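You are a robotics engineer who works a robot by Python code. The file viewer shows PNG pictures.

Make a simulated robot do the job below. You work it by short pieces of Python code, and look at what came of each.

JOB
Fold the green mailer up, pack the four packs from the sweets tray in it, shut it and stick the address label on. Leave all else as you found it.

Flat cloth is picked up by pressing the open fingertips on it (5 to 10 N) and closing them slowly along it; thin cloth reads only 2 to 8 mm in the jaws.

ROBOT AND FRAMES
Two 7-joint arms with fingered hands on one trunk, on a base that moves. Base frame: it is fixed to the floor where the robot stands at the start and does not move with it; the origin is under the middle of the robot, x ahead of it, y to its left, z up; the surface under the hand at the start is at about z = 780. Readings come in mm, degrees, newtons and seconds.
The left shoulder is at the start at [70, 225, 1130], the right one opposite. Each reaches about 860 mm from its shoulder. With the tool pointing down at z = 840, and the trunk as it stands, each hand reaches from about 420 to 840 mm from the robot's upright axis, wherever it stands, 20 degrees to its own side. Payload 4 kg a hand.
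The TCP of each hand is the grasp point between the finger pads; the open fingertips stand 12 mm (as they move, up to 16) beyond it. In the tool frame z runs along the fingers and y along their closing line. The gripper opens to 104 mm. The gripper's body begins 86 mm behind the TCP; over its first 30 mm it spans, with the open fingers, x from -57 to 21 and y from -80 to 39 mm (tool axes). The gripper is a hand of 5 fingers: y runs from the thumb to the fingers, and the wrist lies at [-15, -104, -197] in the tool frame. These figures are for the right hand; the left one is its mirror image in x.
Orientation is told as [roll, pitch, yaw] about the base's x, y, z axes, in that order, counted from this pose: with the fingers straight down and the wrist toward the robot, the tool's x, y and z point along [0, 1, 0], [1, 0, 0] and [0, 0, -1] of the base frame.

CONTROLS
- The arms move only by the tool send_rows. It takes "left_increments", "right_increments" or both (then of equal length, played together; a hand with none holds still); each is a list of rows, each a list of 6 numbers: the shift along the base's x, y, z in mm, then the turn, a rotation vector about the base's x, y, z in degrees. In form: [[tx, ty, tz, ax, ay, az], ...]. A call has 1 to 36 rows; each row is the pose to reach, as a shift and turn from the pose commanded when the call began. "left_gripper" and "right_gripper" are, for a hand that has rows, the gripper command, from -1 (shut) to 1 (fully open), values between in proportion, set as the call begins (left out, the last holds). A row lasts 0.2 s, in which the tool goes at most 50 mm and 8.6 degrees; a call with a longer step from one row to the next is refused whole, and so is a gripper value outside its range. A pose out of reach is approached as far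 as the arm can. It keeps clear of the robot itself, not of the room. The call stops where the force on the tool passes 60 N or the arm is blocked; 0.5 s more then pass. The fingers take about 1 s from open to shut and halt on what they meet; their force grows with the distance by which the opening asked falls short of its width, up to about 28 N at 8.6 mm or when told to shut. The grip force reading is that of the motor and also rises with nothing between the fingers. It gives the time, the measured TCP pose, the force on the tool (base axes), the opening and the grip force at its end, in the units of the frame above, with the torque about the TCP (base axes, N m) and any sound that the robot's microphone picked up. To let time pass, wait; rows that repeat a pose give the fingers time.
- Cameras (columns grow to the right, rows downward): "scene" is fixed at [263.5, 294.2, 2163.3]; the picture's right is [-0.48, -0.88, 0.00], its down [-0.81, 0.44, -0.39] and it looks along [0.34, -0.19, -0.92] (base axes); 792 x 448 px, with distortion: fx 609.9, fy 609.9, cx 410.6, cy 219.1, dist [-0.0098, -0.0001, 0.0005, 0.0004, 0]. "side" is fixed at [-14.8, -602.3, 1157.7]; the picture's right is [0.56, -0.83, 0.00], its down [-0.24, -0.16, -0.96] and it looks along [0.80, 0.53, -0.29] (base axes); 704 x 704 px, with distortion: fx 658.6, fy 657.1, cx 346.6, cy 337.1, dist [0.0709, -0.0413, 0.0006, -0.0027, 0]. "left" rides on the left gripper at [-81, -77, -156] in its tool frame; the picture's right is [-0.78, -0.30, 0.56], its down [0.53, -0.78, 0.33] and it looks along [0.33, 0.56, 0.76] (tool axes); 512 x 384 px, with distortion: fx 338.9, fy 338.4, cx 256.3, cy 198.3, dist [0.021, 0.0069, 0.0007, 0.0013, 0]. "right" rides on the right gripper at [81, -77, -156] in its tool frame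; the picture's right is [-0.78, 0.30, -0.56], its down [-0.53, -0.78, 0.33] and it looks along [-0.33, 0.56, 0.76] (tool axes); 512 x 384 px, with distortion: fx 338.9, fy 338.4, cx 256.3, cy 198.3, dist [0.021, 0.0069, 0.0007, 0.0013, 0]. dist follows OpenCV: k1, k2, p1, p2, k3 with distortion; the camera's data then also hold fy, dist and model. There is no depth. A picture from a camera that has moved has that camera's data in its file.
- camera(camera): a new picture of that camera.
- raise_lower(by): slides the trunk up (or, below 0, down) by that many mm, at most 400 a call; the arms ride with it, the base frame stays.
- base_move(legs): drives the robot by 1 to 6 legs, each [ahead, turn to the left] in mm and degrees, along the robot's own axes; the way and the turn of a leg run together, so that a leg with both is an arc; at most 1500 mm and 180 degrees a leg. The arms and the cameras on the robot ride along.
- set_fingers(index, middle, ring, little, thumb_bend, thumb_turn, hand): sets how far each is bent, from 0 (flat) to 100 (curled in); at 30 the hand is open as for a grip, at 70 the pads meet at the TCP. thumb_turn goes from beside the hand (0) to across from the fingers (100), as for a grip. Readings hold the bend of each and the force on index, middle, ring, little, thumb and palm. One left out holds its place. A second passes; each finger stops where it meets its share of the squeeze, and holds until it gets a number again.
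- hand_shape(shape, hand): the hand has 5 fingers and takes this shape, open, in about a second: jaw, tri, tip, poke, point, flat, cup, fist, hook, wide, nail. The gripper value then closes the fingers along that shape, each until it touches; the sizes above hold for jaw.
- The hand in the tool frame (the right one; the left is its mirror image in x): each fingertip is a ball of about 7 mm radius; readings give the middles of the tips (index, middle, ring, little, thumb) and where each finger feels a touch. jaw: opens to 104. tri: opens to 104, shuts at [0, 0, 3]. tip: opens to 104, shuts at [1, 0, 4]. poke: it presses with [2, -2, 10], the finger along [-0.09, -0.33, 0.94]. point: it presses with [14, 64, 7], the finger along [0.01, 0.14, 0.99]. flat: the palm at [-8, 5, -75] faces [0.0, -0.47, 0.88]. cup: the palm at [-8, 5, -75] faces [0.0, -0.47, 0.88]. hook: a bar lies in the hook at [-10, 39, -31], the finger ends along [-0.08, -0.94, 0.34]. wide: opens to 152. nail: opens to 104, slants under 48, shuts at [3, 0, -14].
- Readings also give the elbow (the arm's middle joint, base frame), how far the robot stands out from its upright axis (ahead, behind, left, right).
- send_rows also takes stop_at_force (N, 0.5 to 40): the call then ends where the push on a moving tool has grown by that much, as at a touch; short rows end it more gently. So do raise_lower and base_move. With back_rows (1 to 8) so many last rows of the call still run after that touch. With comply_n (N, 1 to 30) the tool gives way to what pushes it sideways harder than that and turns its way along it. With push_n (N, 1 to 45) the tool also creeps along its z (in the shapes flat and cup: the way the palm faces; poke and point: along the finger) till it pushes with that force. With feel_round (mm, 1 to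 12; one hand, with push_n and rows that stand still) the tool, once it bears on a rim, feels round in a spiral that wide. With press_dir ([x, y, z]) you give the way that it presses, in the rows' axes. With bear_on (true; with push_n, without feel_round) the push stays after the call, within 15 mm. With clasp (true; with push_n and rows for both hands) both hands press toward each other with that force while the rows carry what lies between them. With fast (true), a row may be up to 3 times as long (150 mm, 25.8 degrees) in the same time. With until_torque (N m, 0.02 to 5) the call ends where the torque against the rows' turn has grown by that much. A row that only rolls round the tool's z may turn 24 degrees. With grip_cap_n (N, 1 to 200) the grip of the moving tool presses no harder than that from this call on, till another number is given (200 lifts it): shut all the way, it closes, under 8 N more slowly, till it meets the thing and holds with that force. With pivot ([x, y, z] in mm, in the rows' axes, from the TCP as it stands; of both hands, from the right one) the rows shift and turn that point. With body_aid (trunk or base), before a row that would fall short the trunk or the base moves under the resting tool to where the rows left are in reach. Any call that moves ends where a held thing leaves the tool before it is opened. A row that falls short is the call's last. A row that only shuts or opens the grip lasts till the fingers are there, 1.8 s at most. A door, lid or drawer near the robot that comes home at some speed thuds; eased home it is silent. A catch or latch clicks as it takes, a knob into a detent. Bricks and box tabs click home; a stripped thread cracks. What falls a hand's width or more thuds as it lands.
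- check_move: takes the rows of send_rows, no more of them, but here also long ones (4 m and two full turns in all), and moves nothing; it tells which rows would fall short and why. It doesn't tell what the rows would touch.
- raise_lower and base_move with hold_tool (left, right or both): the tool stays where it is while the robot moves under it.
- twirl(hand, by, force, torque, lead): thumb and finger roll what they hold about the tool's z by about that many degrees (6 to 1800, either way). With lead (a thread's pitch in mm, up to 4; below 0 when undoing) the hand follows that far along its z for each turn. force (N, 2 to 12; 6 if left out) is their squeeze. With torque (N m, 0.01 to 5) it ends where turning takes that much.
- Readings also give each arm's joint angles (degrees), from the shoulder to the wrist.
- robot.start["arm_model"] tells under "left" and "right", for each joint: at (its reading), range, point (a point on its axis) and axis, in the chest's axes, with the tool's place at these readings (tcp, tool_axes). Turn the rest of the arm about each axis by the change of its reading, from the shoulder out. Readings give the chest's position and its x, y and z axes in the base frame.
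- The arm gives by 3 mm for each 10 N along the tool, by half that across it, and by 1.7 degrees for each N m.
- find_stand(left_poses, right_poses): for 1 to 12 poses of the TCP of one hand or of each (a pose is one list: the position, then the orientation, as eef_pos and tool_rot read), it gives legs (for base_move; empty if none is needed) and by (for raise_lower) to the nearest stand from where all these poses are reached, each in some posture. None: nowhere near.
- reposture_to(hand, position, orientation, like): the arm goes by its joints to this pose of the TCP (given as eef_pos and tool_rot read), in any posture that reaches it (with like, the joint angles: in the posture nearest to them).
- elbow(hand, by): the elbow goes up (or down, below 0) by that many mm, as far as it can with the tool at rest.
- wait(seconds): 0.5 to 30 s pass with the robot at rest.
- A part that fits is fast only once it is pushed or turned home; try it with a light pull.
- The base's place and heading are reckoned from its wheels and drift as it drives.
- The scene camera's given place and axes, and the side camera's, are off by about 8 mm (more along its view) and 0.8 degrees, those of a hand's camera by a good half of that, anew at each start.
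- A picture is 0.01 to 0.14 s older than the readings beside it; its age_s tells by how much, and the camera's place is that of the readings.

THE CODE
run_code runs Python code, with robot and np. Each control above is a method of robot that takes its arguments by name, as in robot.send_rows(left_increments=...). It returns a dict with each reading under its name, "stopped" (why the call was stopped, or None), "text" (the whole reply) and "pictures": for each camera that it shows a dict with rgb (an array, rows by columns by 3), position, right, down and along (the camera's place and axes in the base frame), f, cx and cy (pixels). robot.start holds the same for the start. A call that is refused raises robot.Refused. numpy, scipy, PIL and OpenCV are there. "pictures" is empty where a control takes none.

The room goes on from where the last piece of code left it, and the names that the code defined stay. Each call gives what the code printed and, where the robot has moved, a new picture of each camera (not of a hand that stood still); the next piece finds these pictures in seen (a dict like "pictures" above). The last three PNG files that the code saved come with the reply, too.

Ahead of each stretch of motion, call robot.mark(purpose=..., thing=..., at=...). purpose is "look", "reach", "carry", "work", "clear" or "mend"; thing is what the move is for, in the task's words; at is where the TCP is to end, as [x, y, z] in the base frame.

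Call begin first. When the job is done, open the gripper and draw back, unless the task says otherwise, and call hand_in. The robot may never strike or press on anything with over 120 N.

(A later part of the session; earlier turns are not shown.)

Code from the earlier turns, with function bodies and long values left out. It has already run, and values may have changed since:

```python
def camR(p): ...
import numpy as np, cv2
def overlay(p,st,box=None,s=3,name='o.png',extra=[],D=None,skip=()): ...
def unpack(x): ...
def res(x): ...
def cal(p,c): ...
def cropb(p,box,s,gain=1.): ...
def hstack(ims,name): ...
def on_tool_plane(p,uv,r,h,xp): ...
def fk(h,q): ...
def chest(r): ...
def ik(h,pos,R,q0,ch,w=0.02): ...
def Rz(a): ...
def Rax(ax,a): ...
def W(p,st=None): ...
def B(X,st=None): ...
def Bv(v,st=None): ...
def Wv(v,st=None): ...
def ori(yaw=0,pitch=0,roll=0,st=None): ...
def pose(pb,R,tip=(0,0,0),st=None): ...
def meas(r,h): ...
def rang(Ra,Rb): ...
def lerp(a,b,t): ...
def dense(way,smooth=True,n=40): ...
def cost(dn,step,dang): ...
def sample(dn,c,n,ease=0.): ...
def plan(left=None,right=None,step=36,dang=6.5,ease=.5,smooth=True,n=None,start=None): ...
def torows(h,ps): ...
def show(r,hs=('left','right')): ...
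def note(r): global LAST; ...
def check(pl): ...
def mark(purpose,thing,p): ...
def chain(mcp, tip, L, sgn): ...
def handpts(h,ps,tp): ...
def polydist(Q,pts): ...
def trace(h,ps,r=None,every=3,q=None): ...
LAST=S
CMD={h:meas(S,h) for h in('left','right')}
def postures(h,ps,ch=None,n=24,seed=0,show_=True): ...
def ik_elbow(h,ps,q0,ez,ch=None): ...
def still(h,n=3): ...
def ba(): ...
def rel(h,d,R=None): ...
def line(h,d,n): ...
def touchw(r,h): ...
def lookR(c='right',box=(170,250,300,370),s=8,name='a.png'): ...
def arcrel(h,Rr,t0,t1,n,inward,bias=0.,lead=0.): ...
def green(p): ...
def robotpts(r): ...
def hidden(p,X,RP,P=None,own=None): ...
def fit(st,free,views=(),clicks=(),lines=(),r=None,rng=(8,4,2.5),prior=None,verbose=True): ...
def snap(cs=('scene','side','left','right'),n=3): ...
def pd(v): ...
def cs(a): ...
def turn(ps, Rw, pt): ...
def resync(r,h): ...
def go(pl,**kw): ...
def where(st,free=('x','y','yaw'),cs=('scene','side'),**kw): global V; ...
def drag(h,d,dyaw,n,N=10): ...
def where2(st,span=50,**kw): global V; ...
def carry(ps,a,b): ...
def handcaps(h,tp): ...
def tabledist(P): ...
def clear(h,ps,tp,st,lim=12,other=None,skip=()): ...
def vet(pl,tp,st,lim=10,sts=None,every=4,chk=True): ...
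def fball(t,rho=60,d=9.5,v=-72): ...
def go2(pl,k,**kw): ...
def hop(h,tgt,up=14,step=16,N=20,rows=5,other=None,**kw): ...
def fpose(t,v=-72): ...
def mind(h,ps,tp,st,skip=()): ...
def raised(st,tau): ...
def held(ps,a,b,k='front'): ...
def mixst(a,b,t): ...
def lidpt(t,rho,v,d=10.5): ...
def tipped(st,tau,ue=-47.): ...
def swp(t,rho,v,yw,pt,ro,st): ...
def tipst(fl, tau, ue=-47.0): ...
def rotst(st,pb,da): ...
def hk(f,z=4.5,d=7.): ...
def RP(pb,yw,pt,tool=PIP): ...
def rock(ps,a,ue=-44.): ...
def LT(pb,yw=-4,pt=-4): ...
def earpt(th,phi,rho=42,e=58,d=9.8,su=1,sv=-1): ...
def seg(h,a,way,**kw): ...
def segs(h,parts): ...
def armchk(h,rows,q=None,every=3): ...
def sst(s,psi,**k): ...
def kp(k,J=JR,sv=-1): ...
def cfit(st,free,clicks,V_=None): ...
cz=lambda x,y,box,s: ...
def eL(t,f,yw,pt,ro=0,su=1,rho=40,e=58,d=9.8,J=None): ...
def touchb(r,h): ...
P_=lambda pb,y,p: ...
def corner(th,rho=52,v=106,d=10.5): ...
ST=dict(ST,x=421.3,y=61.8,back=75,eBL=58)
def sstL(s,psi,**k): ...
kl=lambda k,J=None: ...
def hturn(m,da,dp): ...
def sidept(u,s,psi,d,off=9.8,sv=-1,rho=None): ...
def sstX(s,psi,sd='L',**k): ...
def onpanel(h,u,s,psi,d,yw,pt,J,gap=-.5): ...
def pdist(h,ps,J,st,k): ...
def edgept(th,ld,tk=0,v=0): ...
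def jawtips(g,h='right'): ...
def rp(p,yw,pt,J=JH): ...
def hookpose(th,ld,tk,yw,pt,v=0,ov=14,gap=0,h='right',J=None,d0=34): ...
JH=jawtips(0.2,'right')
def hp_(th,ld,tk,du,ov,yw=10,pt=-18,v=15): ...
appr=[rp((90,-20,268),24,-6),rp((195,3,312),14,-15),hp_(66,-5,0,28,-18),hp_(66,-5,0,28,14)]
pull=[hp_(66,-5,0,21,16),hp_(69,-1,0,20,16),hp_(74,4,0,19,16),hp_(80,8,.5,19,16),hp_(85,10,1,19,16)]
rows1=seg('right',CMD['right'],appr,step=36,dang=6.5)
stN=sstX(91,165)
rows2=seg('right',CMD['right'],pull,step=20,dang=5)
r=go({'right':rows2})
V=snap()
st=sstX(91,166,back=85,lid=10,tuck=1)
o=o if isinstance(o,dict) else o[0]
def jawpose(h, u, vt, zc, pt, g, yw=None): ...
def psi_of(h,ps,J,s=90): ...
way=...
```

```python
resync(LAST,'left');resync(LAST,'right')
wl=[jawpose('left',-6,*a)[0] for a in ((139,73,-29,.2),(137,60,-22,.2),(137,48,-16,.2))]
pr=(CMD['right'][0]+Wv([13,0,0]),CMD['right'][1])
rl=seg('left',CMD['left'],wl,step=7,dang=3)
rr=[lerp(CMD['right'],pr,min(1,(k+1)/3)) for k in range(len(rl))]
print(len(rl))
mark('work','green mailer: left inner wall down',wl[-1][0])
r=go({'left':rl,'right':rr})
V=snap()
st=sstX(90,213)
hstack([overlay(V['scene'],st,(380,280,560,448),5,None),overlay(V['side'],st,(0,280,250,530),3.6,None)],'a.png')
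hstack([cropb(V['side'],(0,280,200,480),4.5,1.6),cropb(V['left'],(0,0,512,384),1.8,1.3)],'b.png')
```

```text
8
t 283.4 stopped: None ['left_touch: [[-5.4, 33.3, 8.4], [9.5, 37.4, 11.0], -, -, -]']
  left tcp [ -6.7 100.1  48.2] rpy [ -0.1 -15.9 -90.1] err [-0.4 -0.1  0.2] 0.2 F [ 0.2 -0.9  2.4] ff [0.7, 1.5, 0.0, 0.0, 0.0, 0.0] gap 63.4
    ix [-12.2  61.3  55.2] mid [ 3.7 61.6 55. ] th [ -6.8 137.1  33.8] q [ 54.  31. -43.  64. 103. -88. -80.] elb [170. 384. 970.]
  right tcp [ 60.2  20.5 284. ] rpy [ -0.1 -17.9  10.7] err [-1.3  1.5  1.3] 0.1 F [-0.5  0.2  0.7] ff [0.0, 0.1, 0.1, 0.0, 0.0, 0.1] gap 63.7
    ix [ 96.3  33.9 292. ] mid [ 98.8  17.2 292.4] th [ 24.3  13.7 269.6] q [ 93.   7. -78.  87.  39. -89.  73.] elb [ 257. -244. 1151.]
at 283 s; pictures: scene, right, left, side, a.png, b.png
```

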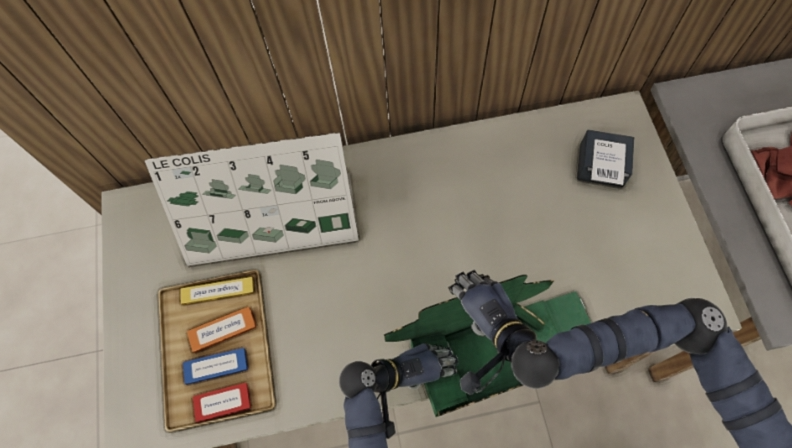

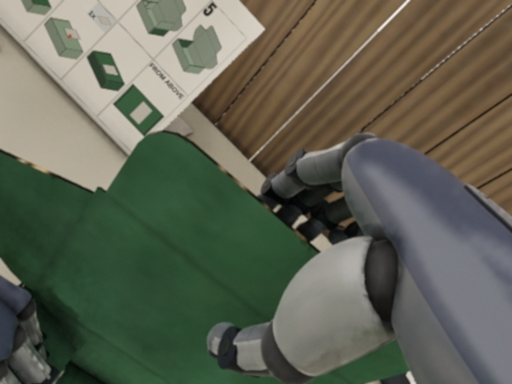

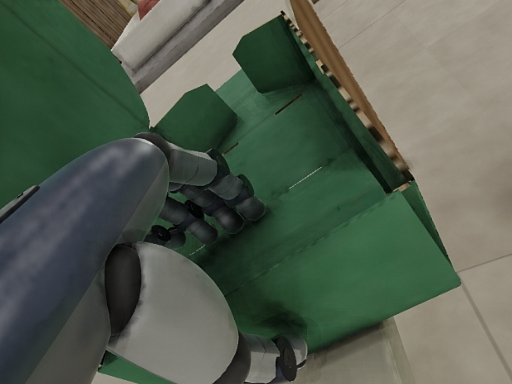

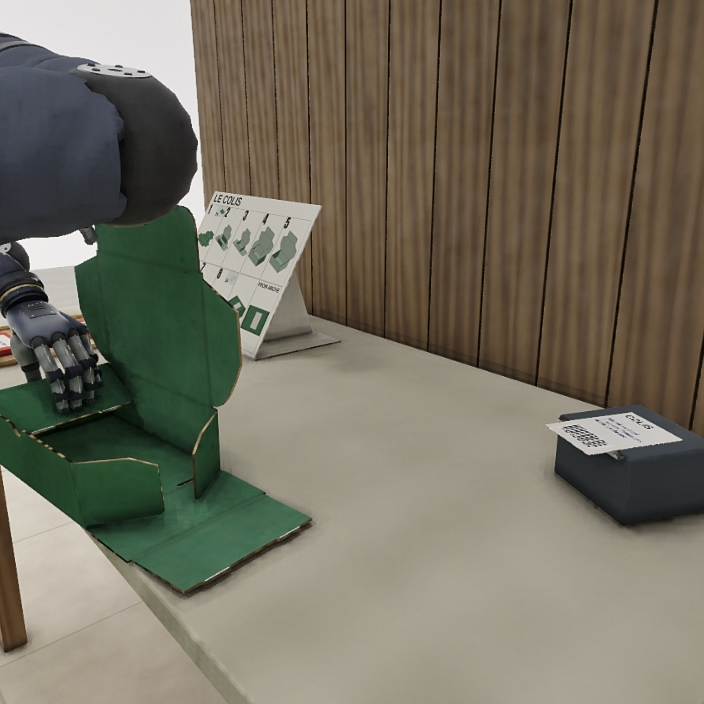

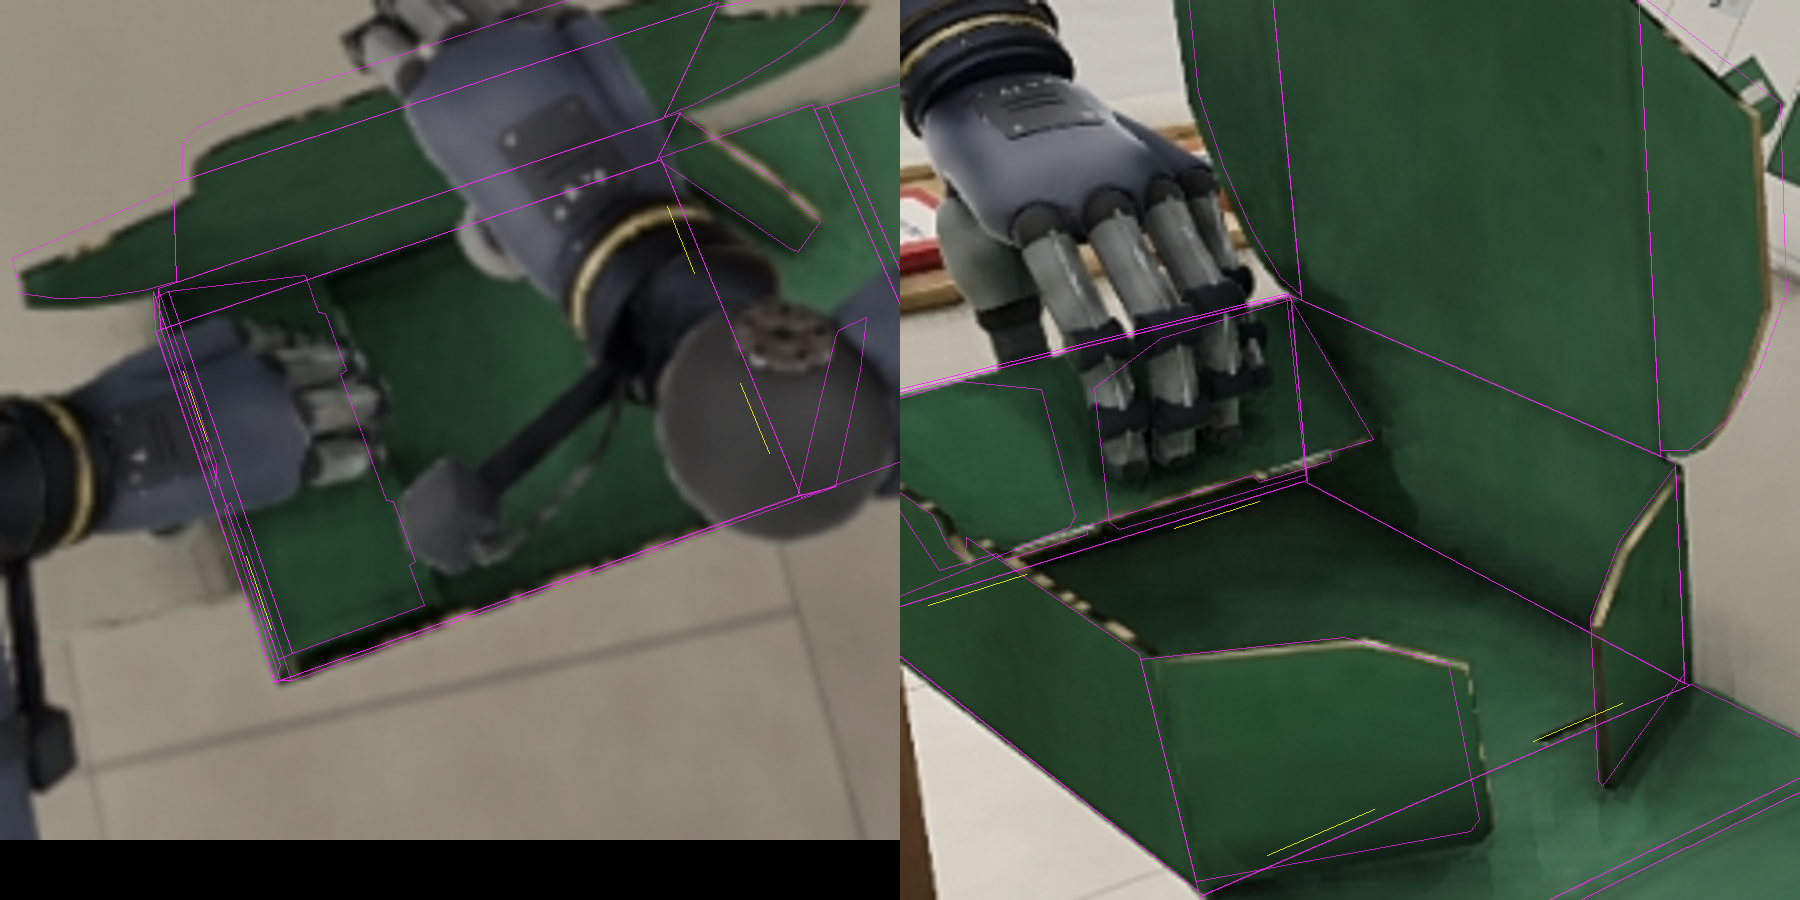

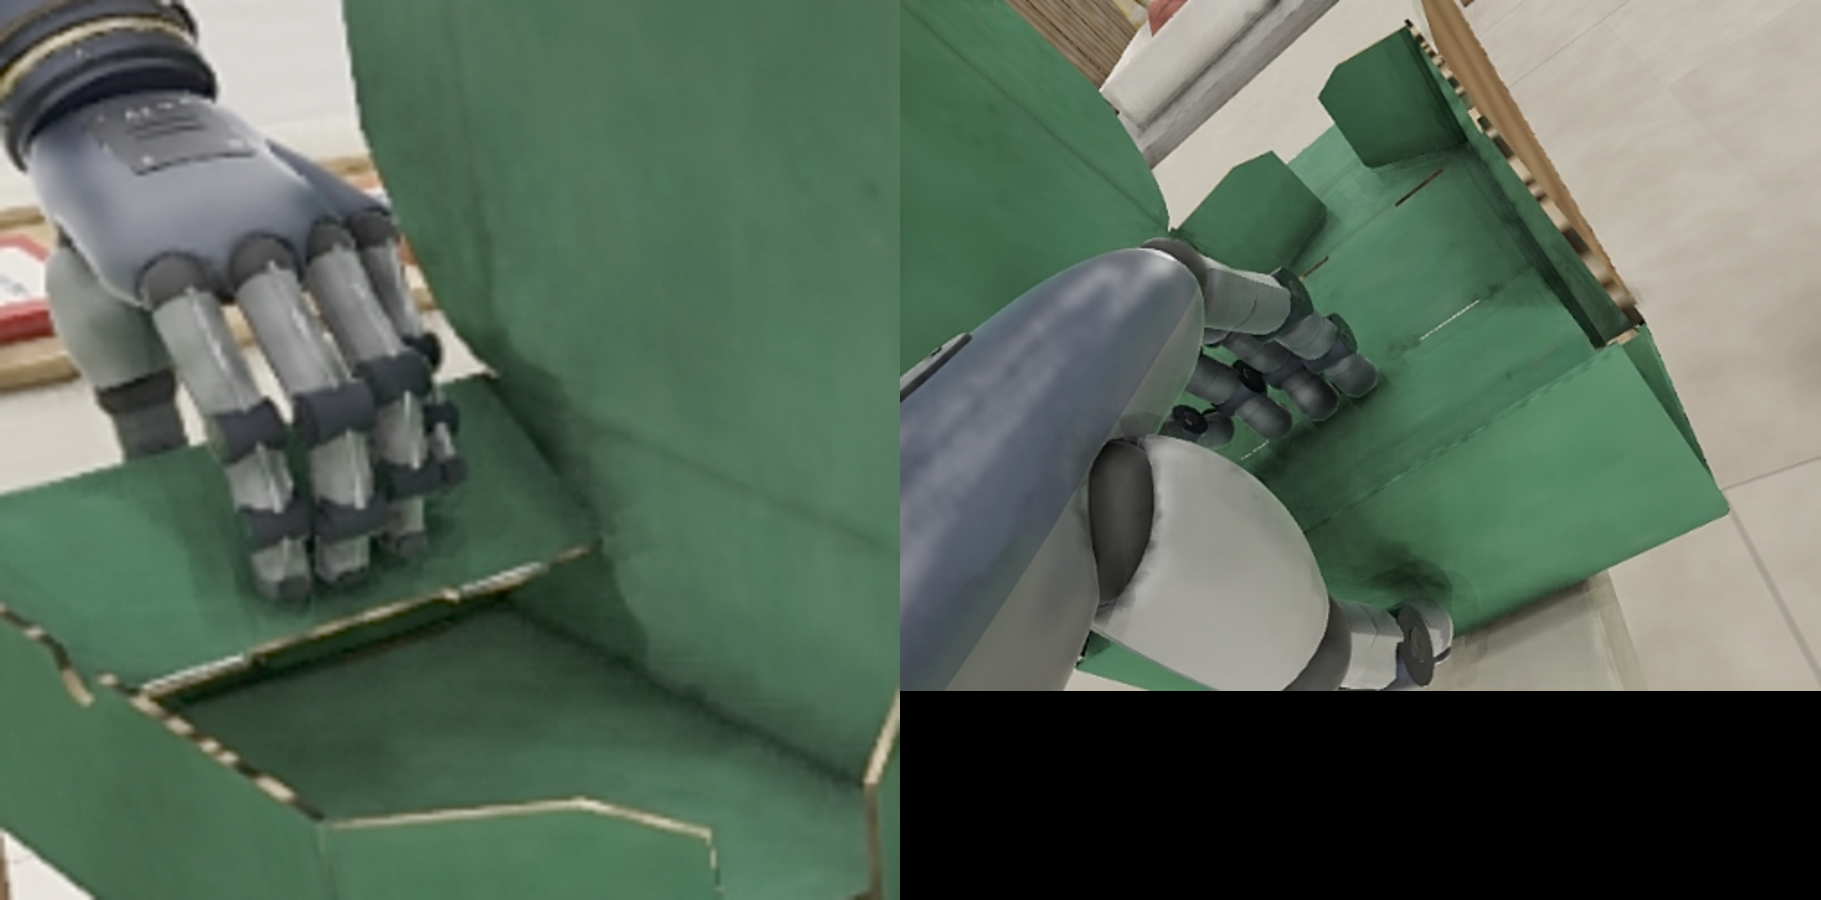

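```python
p2=jawpose('left',-6,135,40,-11,-.15)[0]
rl=[lerp(CMD['left'],p2,t) for t in (.6,1)]
p3=jawpose('left',-6,133.5,34,-4,-.55)[0]
mark('work','green mailer: left inner wall out against the ears',p3[0])
r=go({'left':rl},left_gripper=-.15)
if not r['stopped']:
    rl=[lerp(CMD['left'],p3,t) for t in (.6,1)]
    r=go({'left':rl},left_gripper=-.55)
print(r['text'][-600:])
V=snap()
st=sstX(90,254)
hstack([overlay(V['scene'],st,(380,280,560,448),5,None),overlay(V['side'],st,(0,280,250,530),3.6,None)],'a.png')
hstack([cropb(V['side'],(0,280,200,480),4.5,1.6),cropb(V['left'],(0,0,512,384),1.8,1.3)],'b.png')
```

```text
t 284.3 stopped: None ['left_touch: [[-5.9, 34.0, 7.7], [11.6, 34.0, 7.8], [28.1, 29.3, 4.3], -, -]']
  left tcp [ -6.6 104.1  41.6] rpy [  0.2 -10.8 -90.1] err [-0.3 -2.   1.6] 0.3 F [-0.1 -0.9  2.1] ff [1.1, 0.4, 0.6, 0.0, 0.0, 0.2] gap 55.4
    ix [-12.1  66.1  45.5] mid [ 4.3 64.6 45.5] th [ -6.9 133.6  32.9] q [ 54.  31. -45.  65. 100. -87. -78.] elb [176. 385. 978.]
t 285.5 stopped: None ['left_touch: [[-5.7, 25.7, 6.6], [10.3, 25.6, 7.3], -, -, [0.1, -15.9, 3.6]]']
  left tcp [ -6.  111.9  34.9] rpy [  0.2  -3.9 -90.1] err [ 0.2 -2.1  0.9] 0.2 F [ 0.9 -1.3  2.3] ff [2.1, 0.4, 0.0, 0.1, 1.3, 0.0] gap 43.7
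    ix [-12.1  80.2  33.9] mid [ 5.7 79.7 34.3] th [ -5.7 134.4  31.9] q [ 56.  32. -48.  67.  94. -87. -75.] elb [174. 391. 981.]
0, 46.0, 45.0, 99.0]
right_finger forces: [0.1, 0.0, 0.0, 0.0, 0.0, 0.1]
right_fingertips: [[6.5, 38.6, 4.0], [-10.4, 38.1, 3.5], [-28.0, 38.4, 0.4], [-43.0, 41.1, -12.3], [0.0, -39.2, 2.5]]
right_joint angles: [93.1, 6.9, -77.7, 87.2, 39.0, -88.8, 73.4]
right_elbow: [257.2, -244.4, 1150.9]
left joints allow a turn about the tool's z of: [100.0, -180.0]
trunk travel left (down, up): [-627.0, 313.0]
robot x, y, heading: [-137.0, -0.7, -0.2]
stands out: [682.0, 270.0, 466.0, 309.0]
chest position: [-138.9, 0.1, 1129.6]
chest axes: [[1.0, 0.0002, 0.0], [-0.0002, 1.0, 0.0001], [0.0, -0.0001, 1.0]]
at 286 s; pictures: scene, left, side, a.png, b.png
```

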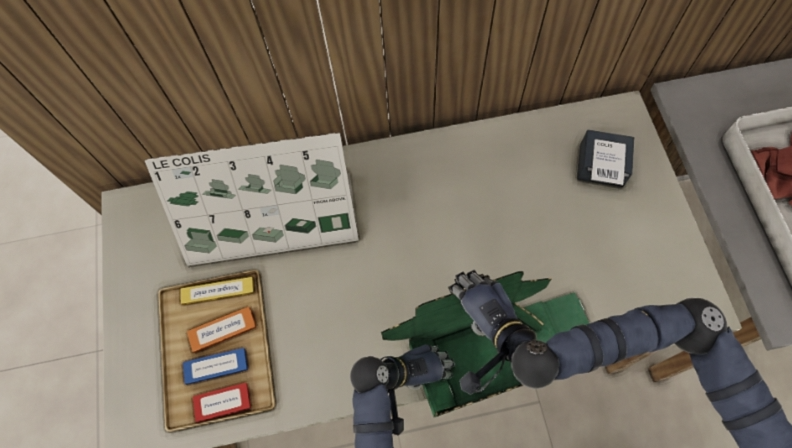

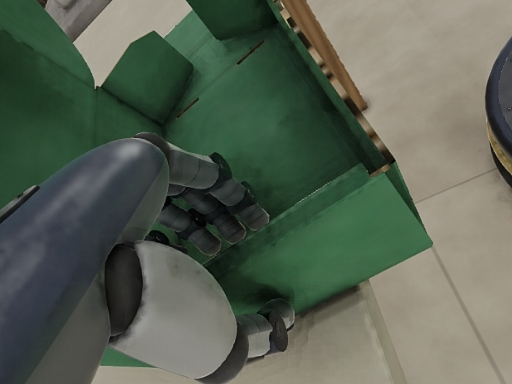

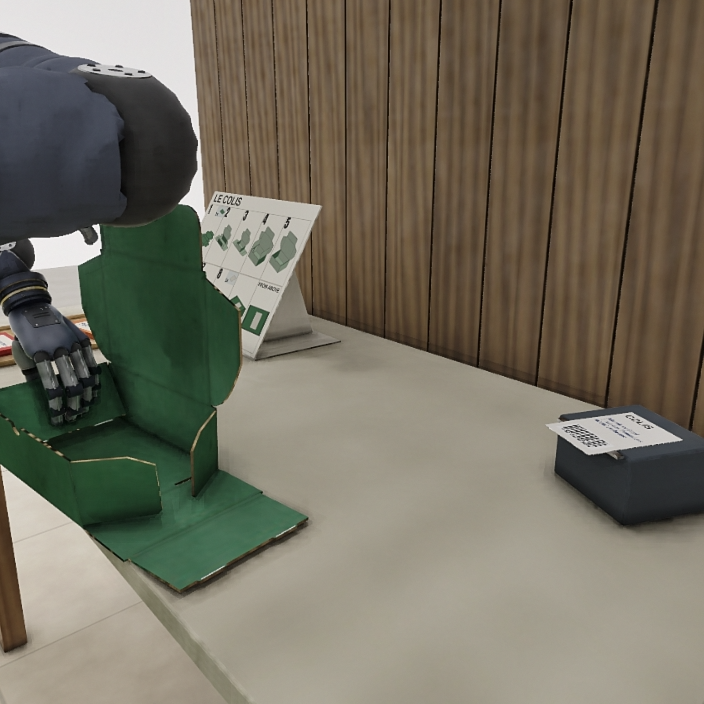

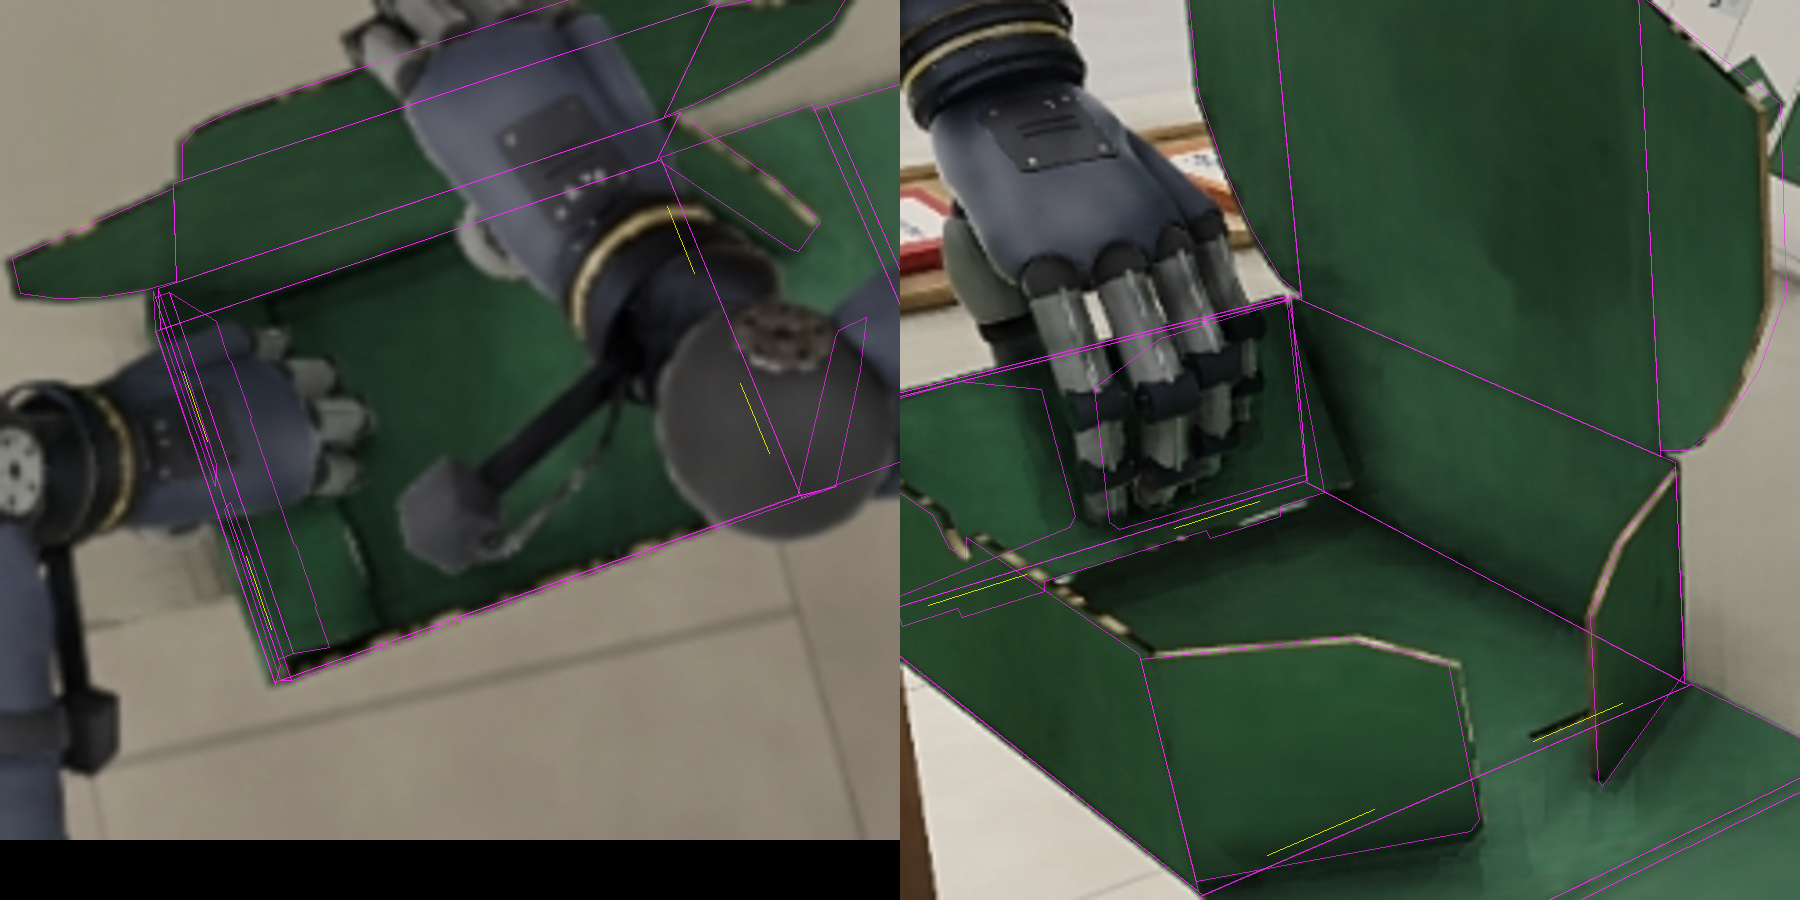

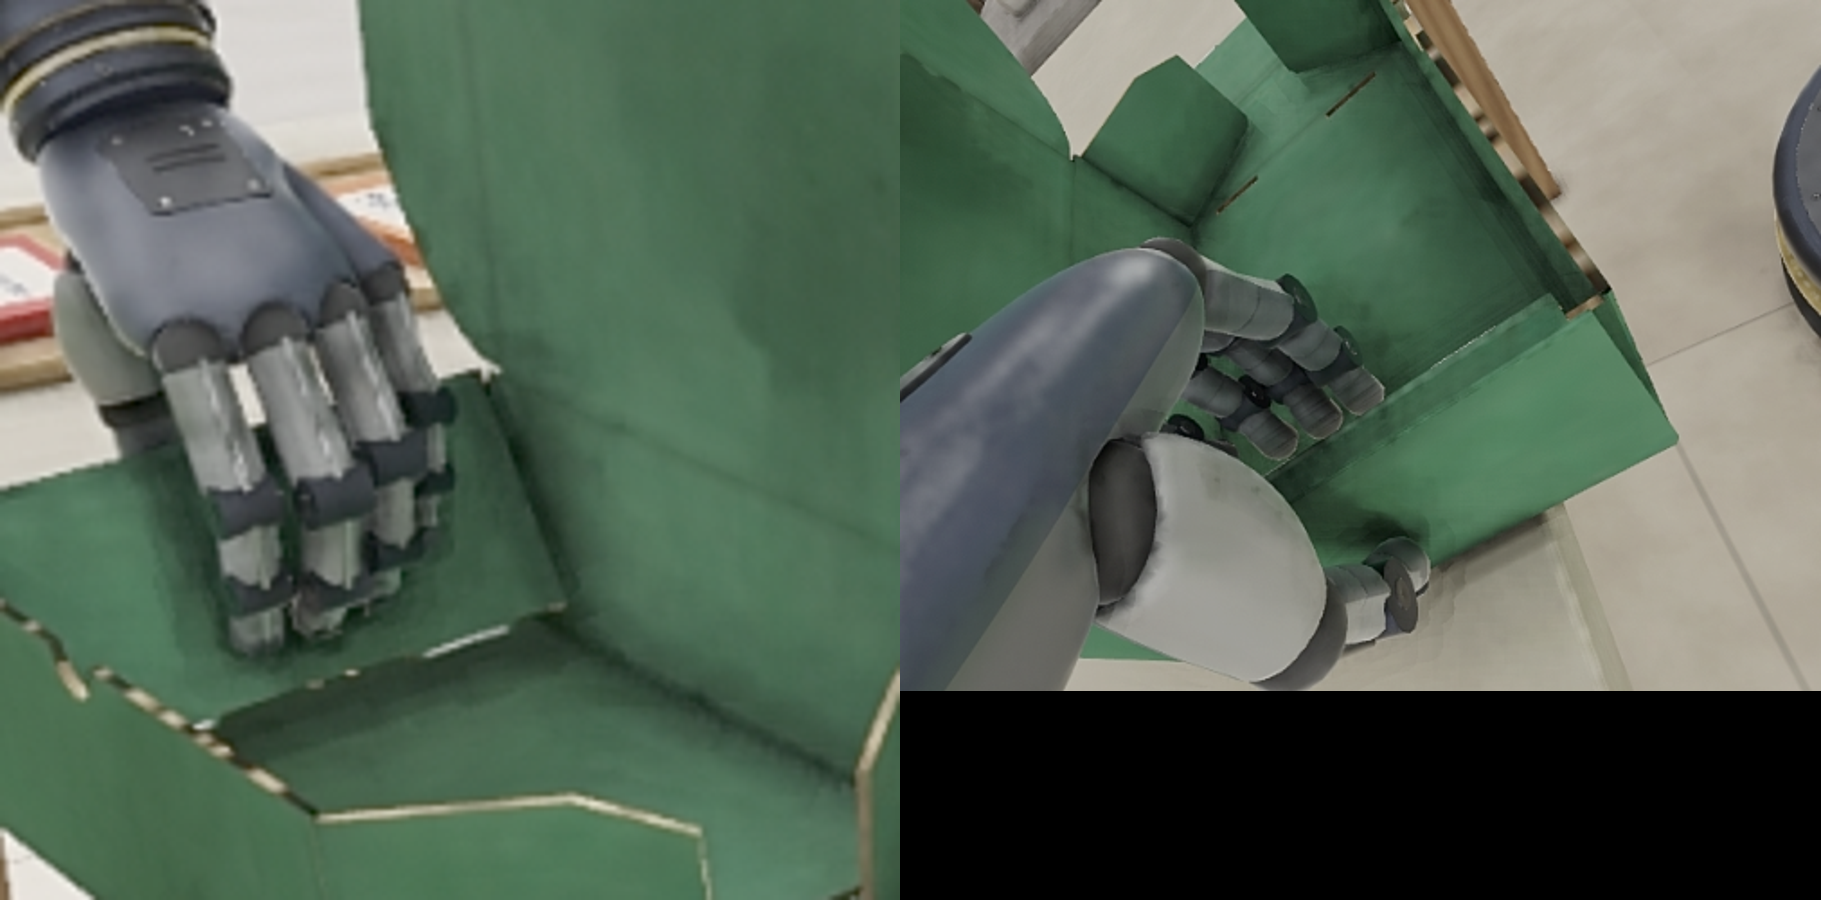

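```python
p4=(W([-6,122.5,32]),ori(-90,0))
rl=[lerp(CMD['left'],p4,t) for t in (.35,.7,1,1,1)]
mark('work','green mailer: left inner wall out against the ears',p4[0])
r=go({'left':rl},left_gripper=-1,grip_cap_n=20)
print([l for l in r['text'].split('\n') if not l.startswith('right')][:22])
V=snap()
st=sstX(90,270)
hstack([overlay(V['scene'],st,(380,280,560,448),5,None),overlay(V['side'],st,(0,280,250,530),3.6,None)],'a.png')
hstack([cropb(V['side'],(0,280,200,480),4.5,1.6),cropb(V['left'],(0,0,512,384),1.8,1.3)],'b.png')
```

```text
t 287.8 stopped: None ['left_touch: [[-5.9, 17.0, 5.0], [10.1, 16.8, 4.5], [27.0, 14.7, 1.5], -, [-0.2, -6.7, 1.8]]']
  left tcp [ -8.1 121.   34.4] rpy [  0.1  -0.1 -89.9] err [-2.1 -1.5  2.4] 0.2 F [ 0.2  0.2 -0.2] ff [8.8, 4.0, 0.6, 0.0, 14.2, 0.0] gap 24.7
    ix [-14.1  99.5  30.7] mid [ 3.4 99.  31.2] th [ -8.9 133.3  32.6] q [ 56.  32. -49.  69.  92. -87. -73.] elb [179. 392. 985.]
  resynced left
['clock: 287.8', 'left_eef_pos: [435.5, 179.0, 817.4]', 'left_tool_rot: [0.1, -0.1, -98.9]', 'left_contact_force: [0.2, 0.2, -0.2]', 'left_mean force: [0.36, 0.29, 0.5]', 'left_torque: [0.01, 0.02, 0.01]', 'left_finger_gap: 24.7', 'left_grasp_force: 20.3', 'left_shape: jaw', 'left_bend: [59.0, 59.0, 60.0, 63.0, 63.0, 100.0]', 'left_finger forces: [8.8, 4.0, 0.6, 0.0, 14.2, 0.0]', 'left_fingertips: [[-6.0, 21.5, 3.7], [11.5, 22.0, 3.3], [27.4, 20.9, 0.0], [43.3, 19.0, -11.9], [-0.8, -12.3, 1.8]]', 'left_touch: [[-5.9, 17.0, 5.0], [10.1, 16.8, 4.5], [27.0, 14.7, 1.5], -, [-0.2, -6.7, 1.8]]', 'left_joint angles: [56.5, 32.5, -49.0, 69.0, 91.9, -87.3, -73.4]', 'left_elbow: [178.6, 391.5, 984.6]', "left joints allow a turn about the tool's z of: [100.0, -150.0]", 'trunk travel left (down, up): [-627.0, 313.0]', 'robot x, y, heading: [-137.0, -0.7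, -0.2]', 'stands out: [682.0, 270.0, 469.0, 309.0]', 'chest position: [-138.7, 0.3, 1129.6]', 'chest axes: [[1.0, 0.0002, -0.0002], [-0.0002, 1.0, -0.0002], [0.0002, 0.0002, 1.0]]']
at 288 s; pictures: scene, left, side, a.png, b.png
```

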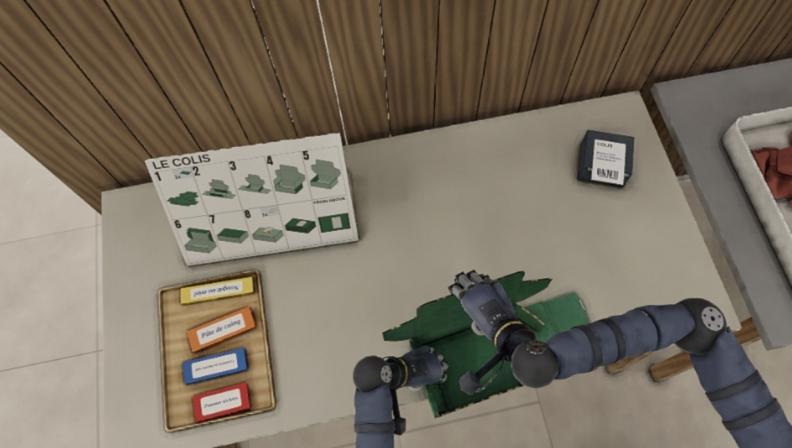

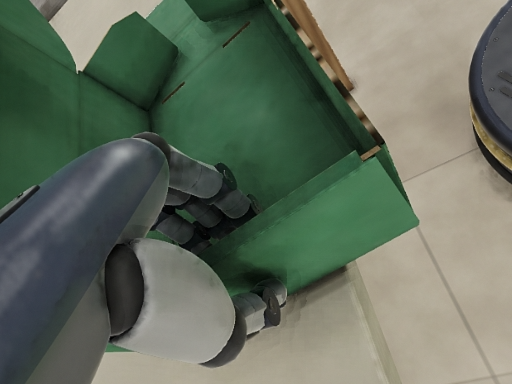

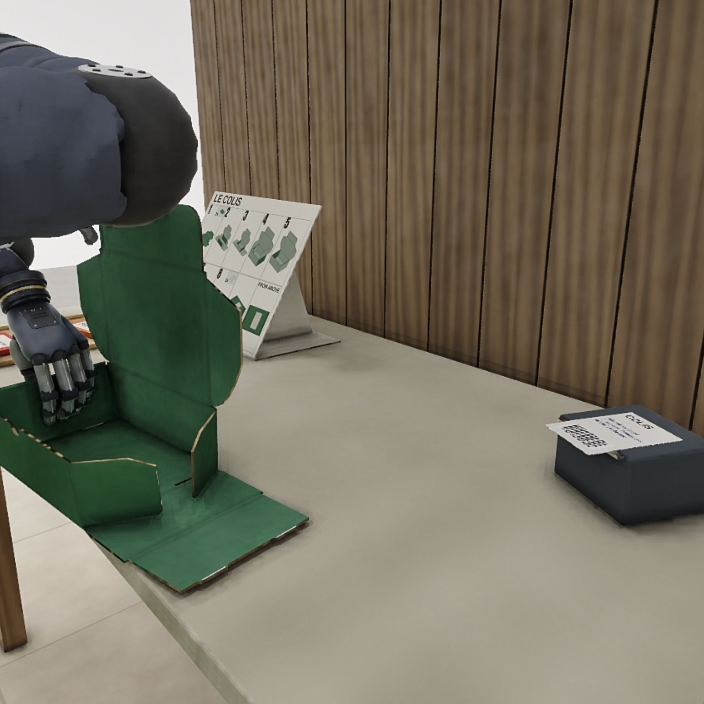

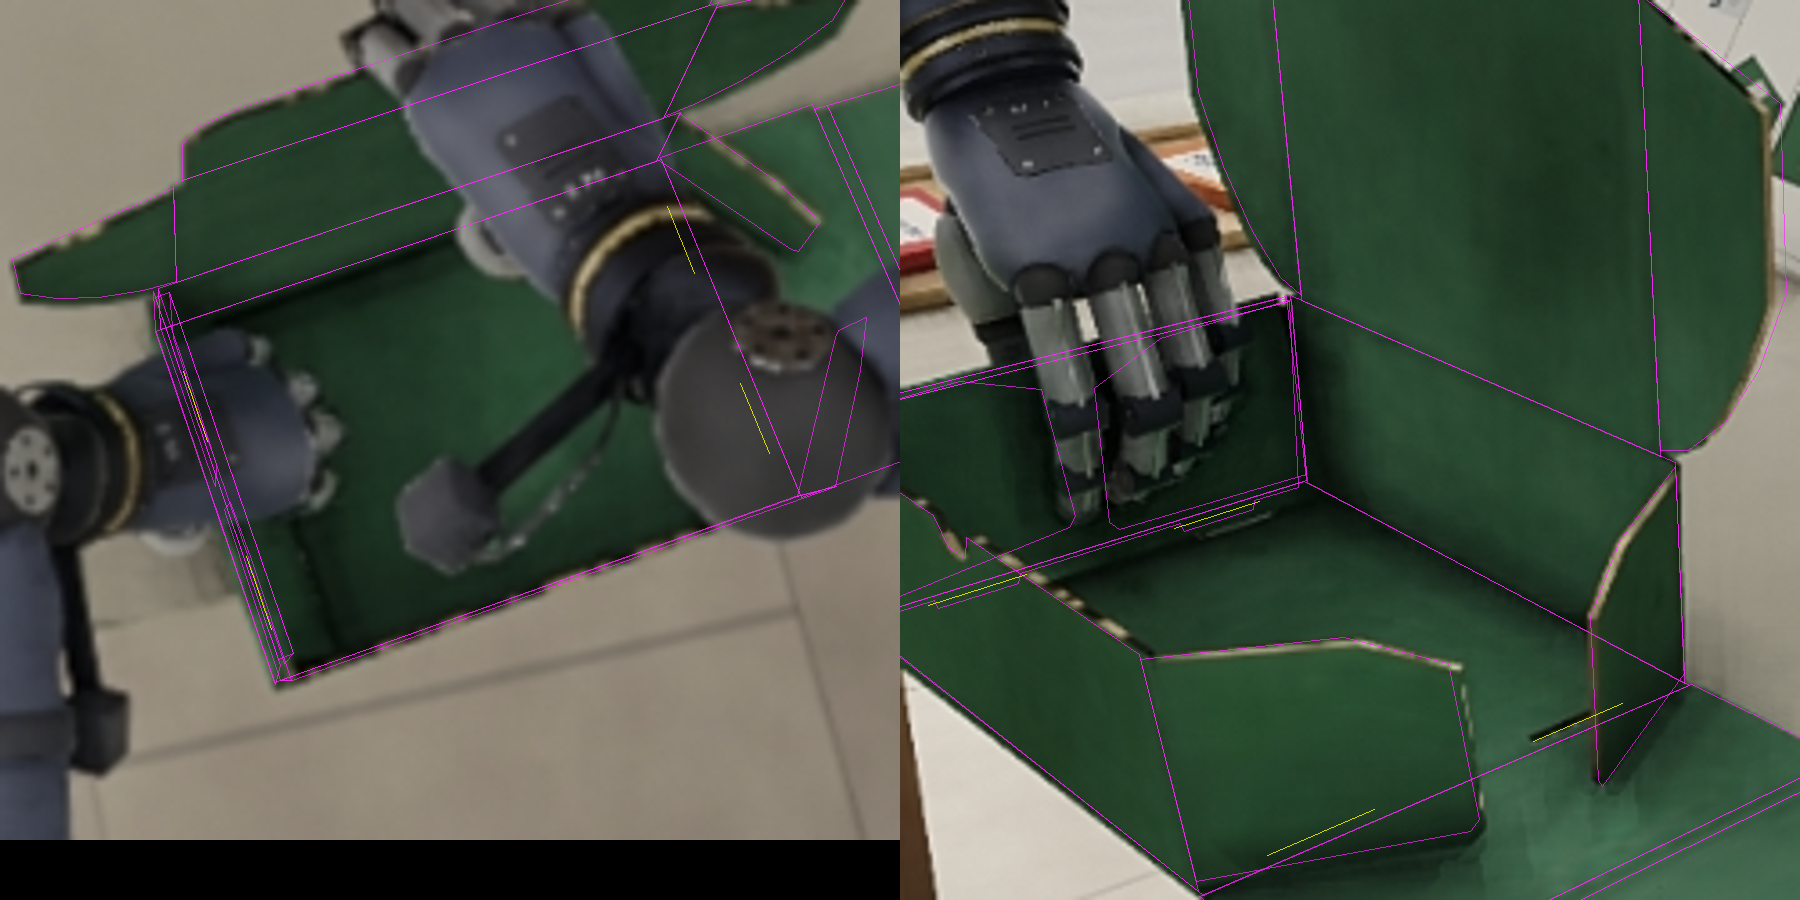

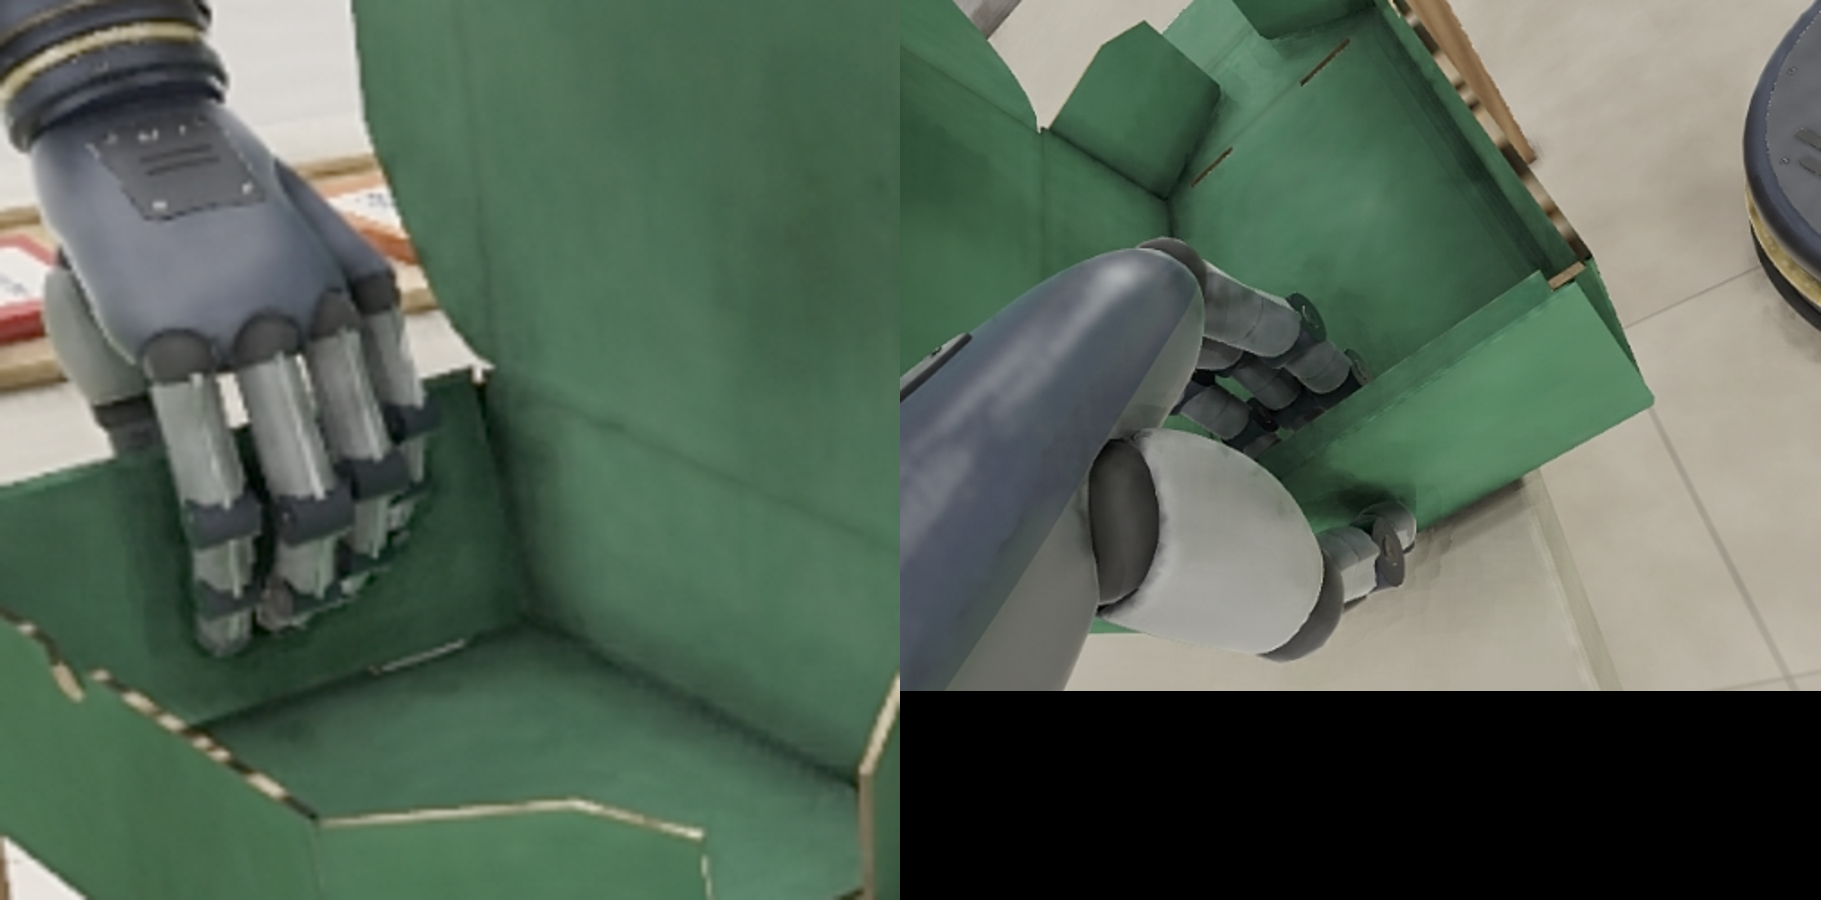

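```python
def snd(r): return [l for l in r['text'].split('\n') if any(w in l.lower() for w in ('sound','click','heard','thud','crack','micro'))]
rl=[CMD['left']]*3
r=go({'left':rl},left_gripper=-1,grip_cap_n=200)
print(snd(r),r['left_grasp_force'],[k for k in r.keys() if not k.startswith(('left','right'))])
V=snap()
hstack([cropb(V['side'],(0,280,200,480),4.5,1.6),cropb(V['left'],(0,0,512,384),1.8,1.3)],'b.png')
```

```text
t 288.9 stopped: None ['left_touch: [[-6.8, 10.1, 3.0], [11.0, 9.3, 2.8], [26.5, 10.2, -0.4], [42.9, 9.1, -12.4], [-1.3, 1.0, 0.7]]']
  left tcp [ -8.1 120.8  34.4] rpy [  0.1  -0.2 -89.9] err [ 0.  -0.2  0. ] 0.1 F [-0.2 -0.3 -0.4] ff [12.4, 4.7, 0.9, 0.4, 18.1, 0.1] gap 14.9
    ix [-15.3 106.4  31.5] mid [  3.6 105.5  31.8] th [ -9.4 124.2  34.2] q [ 56.  32. -49.  69.  92. -87. -74.] elb [179. 392. 985.]
[] 28.0 ['stopped', 'text', 'clock', 'trunk travel left (down, up)', 'robot x, y, heading', 'stands out', 'chest position', 'chest axes', 'pictures']
at 289 s; pictures: scene, left, side, b.png
```

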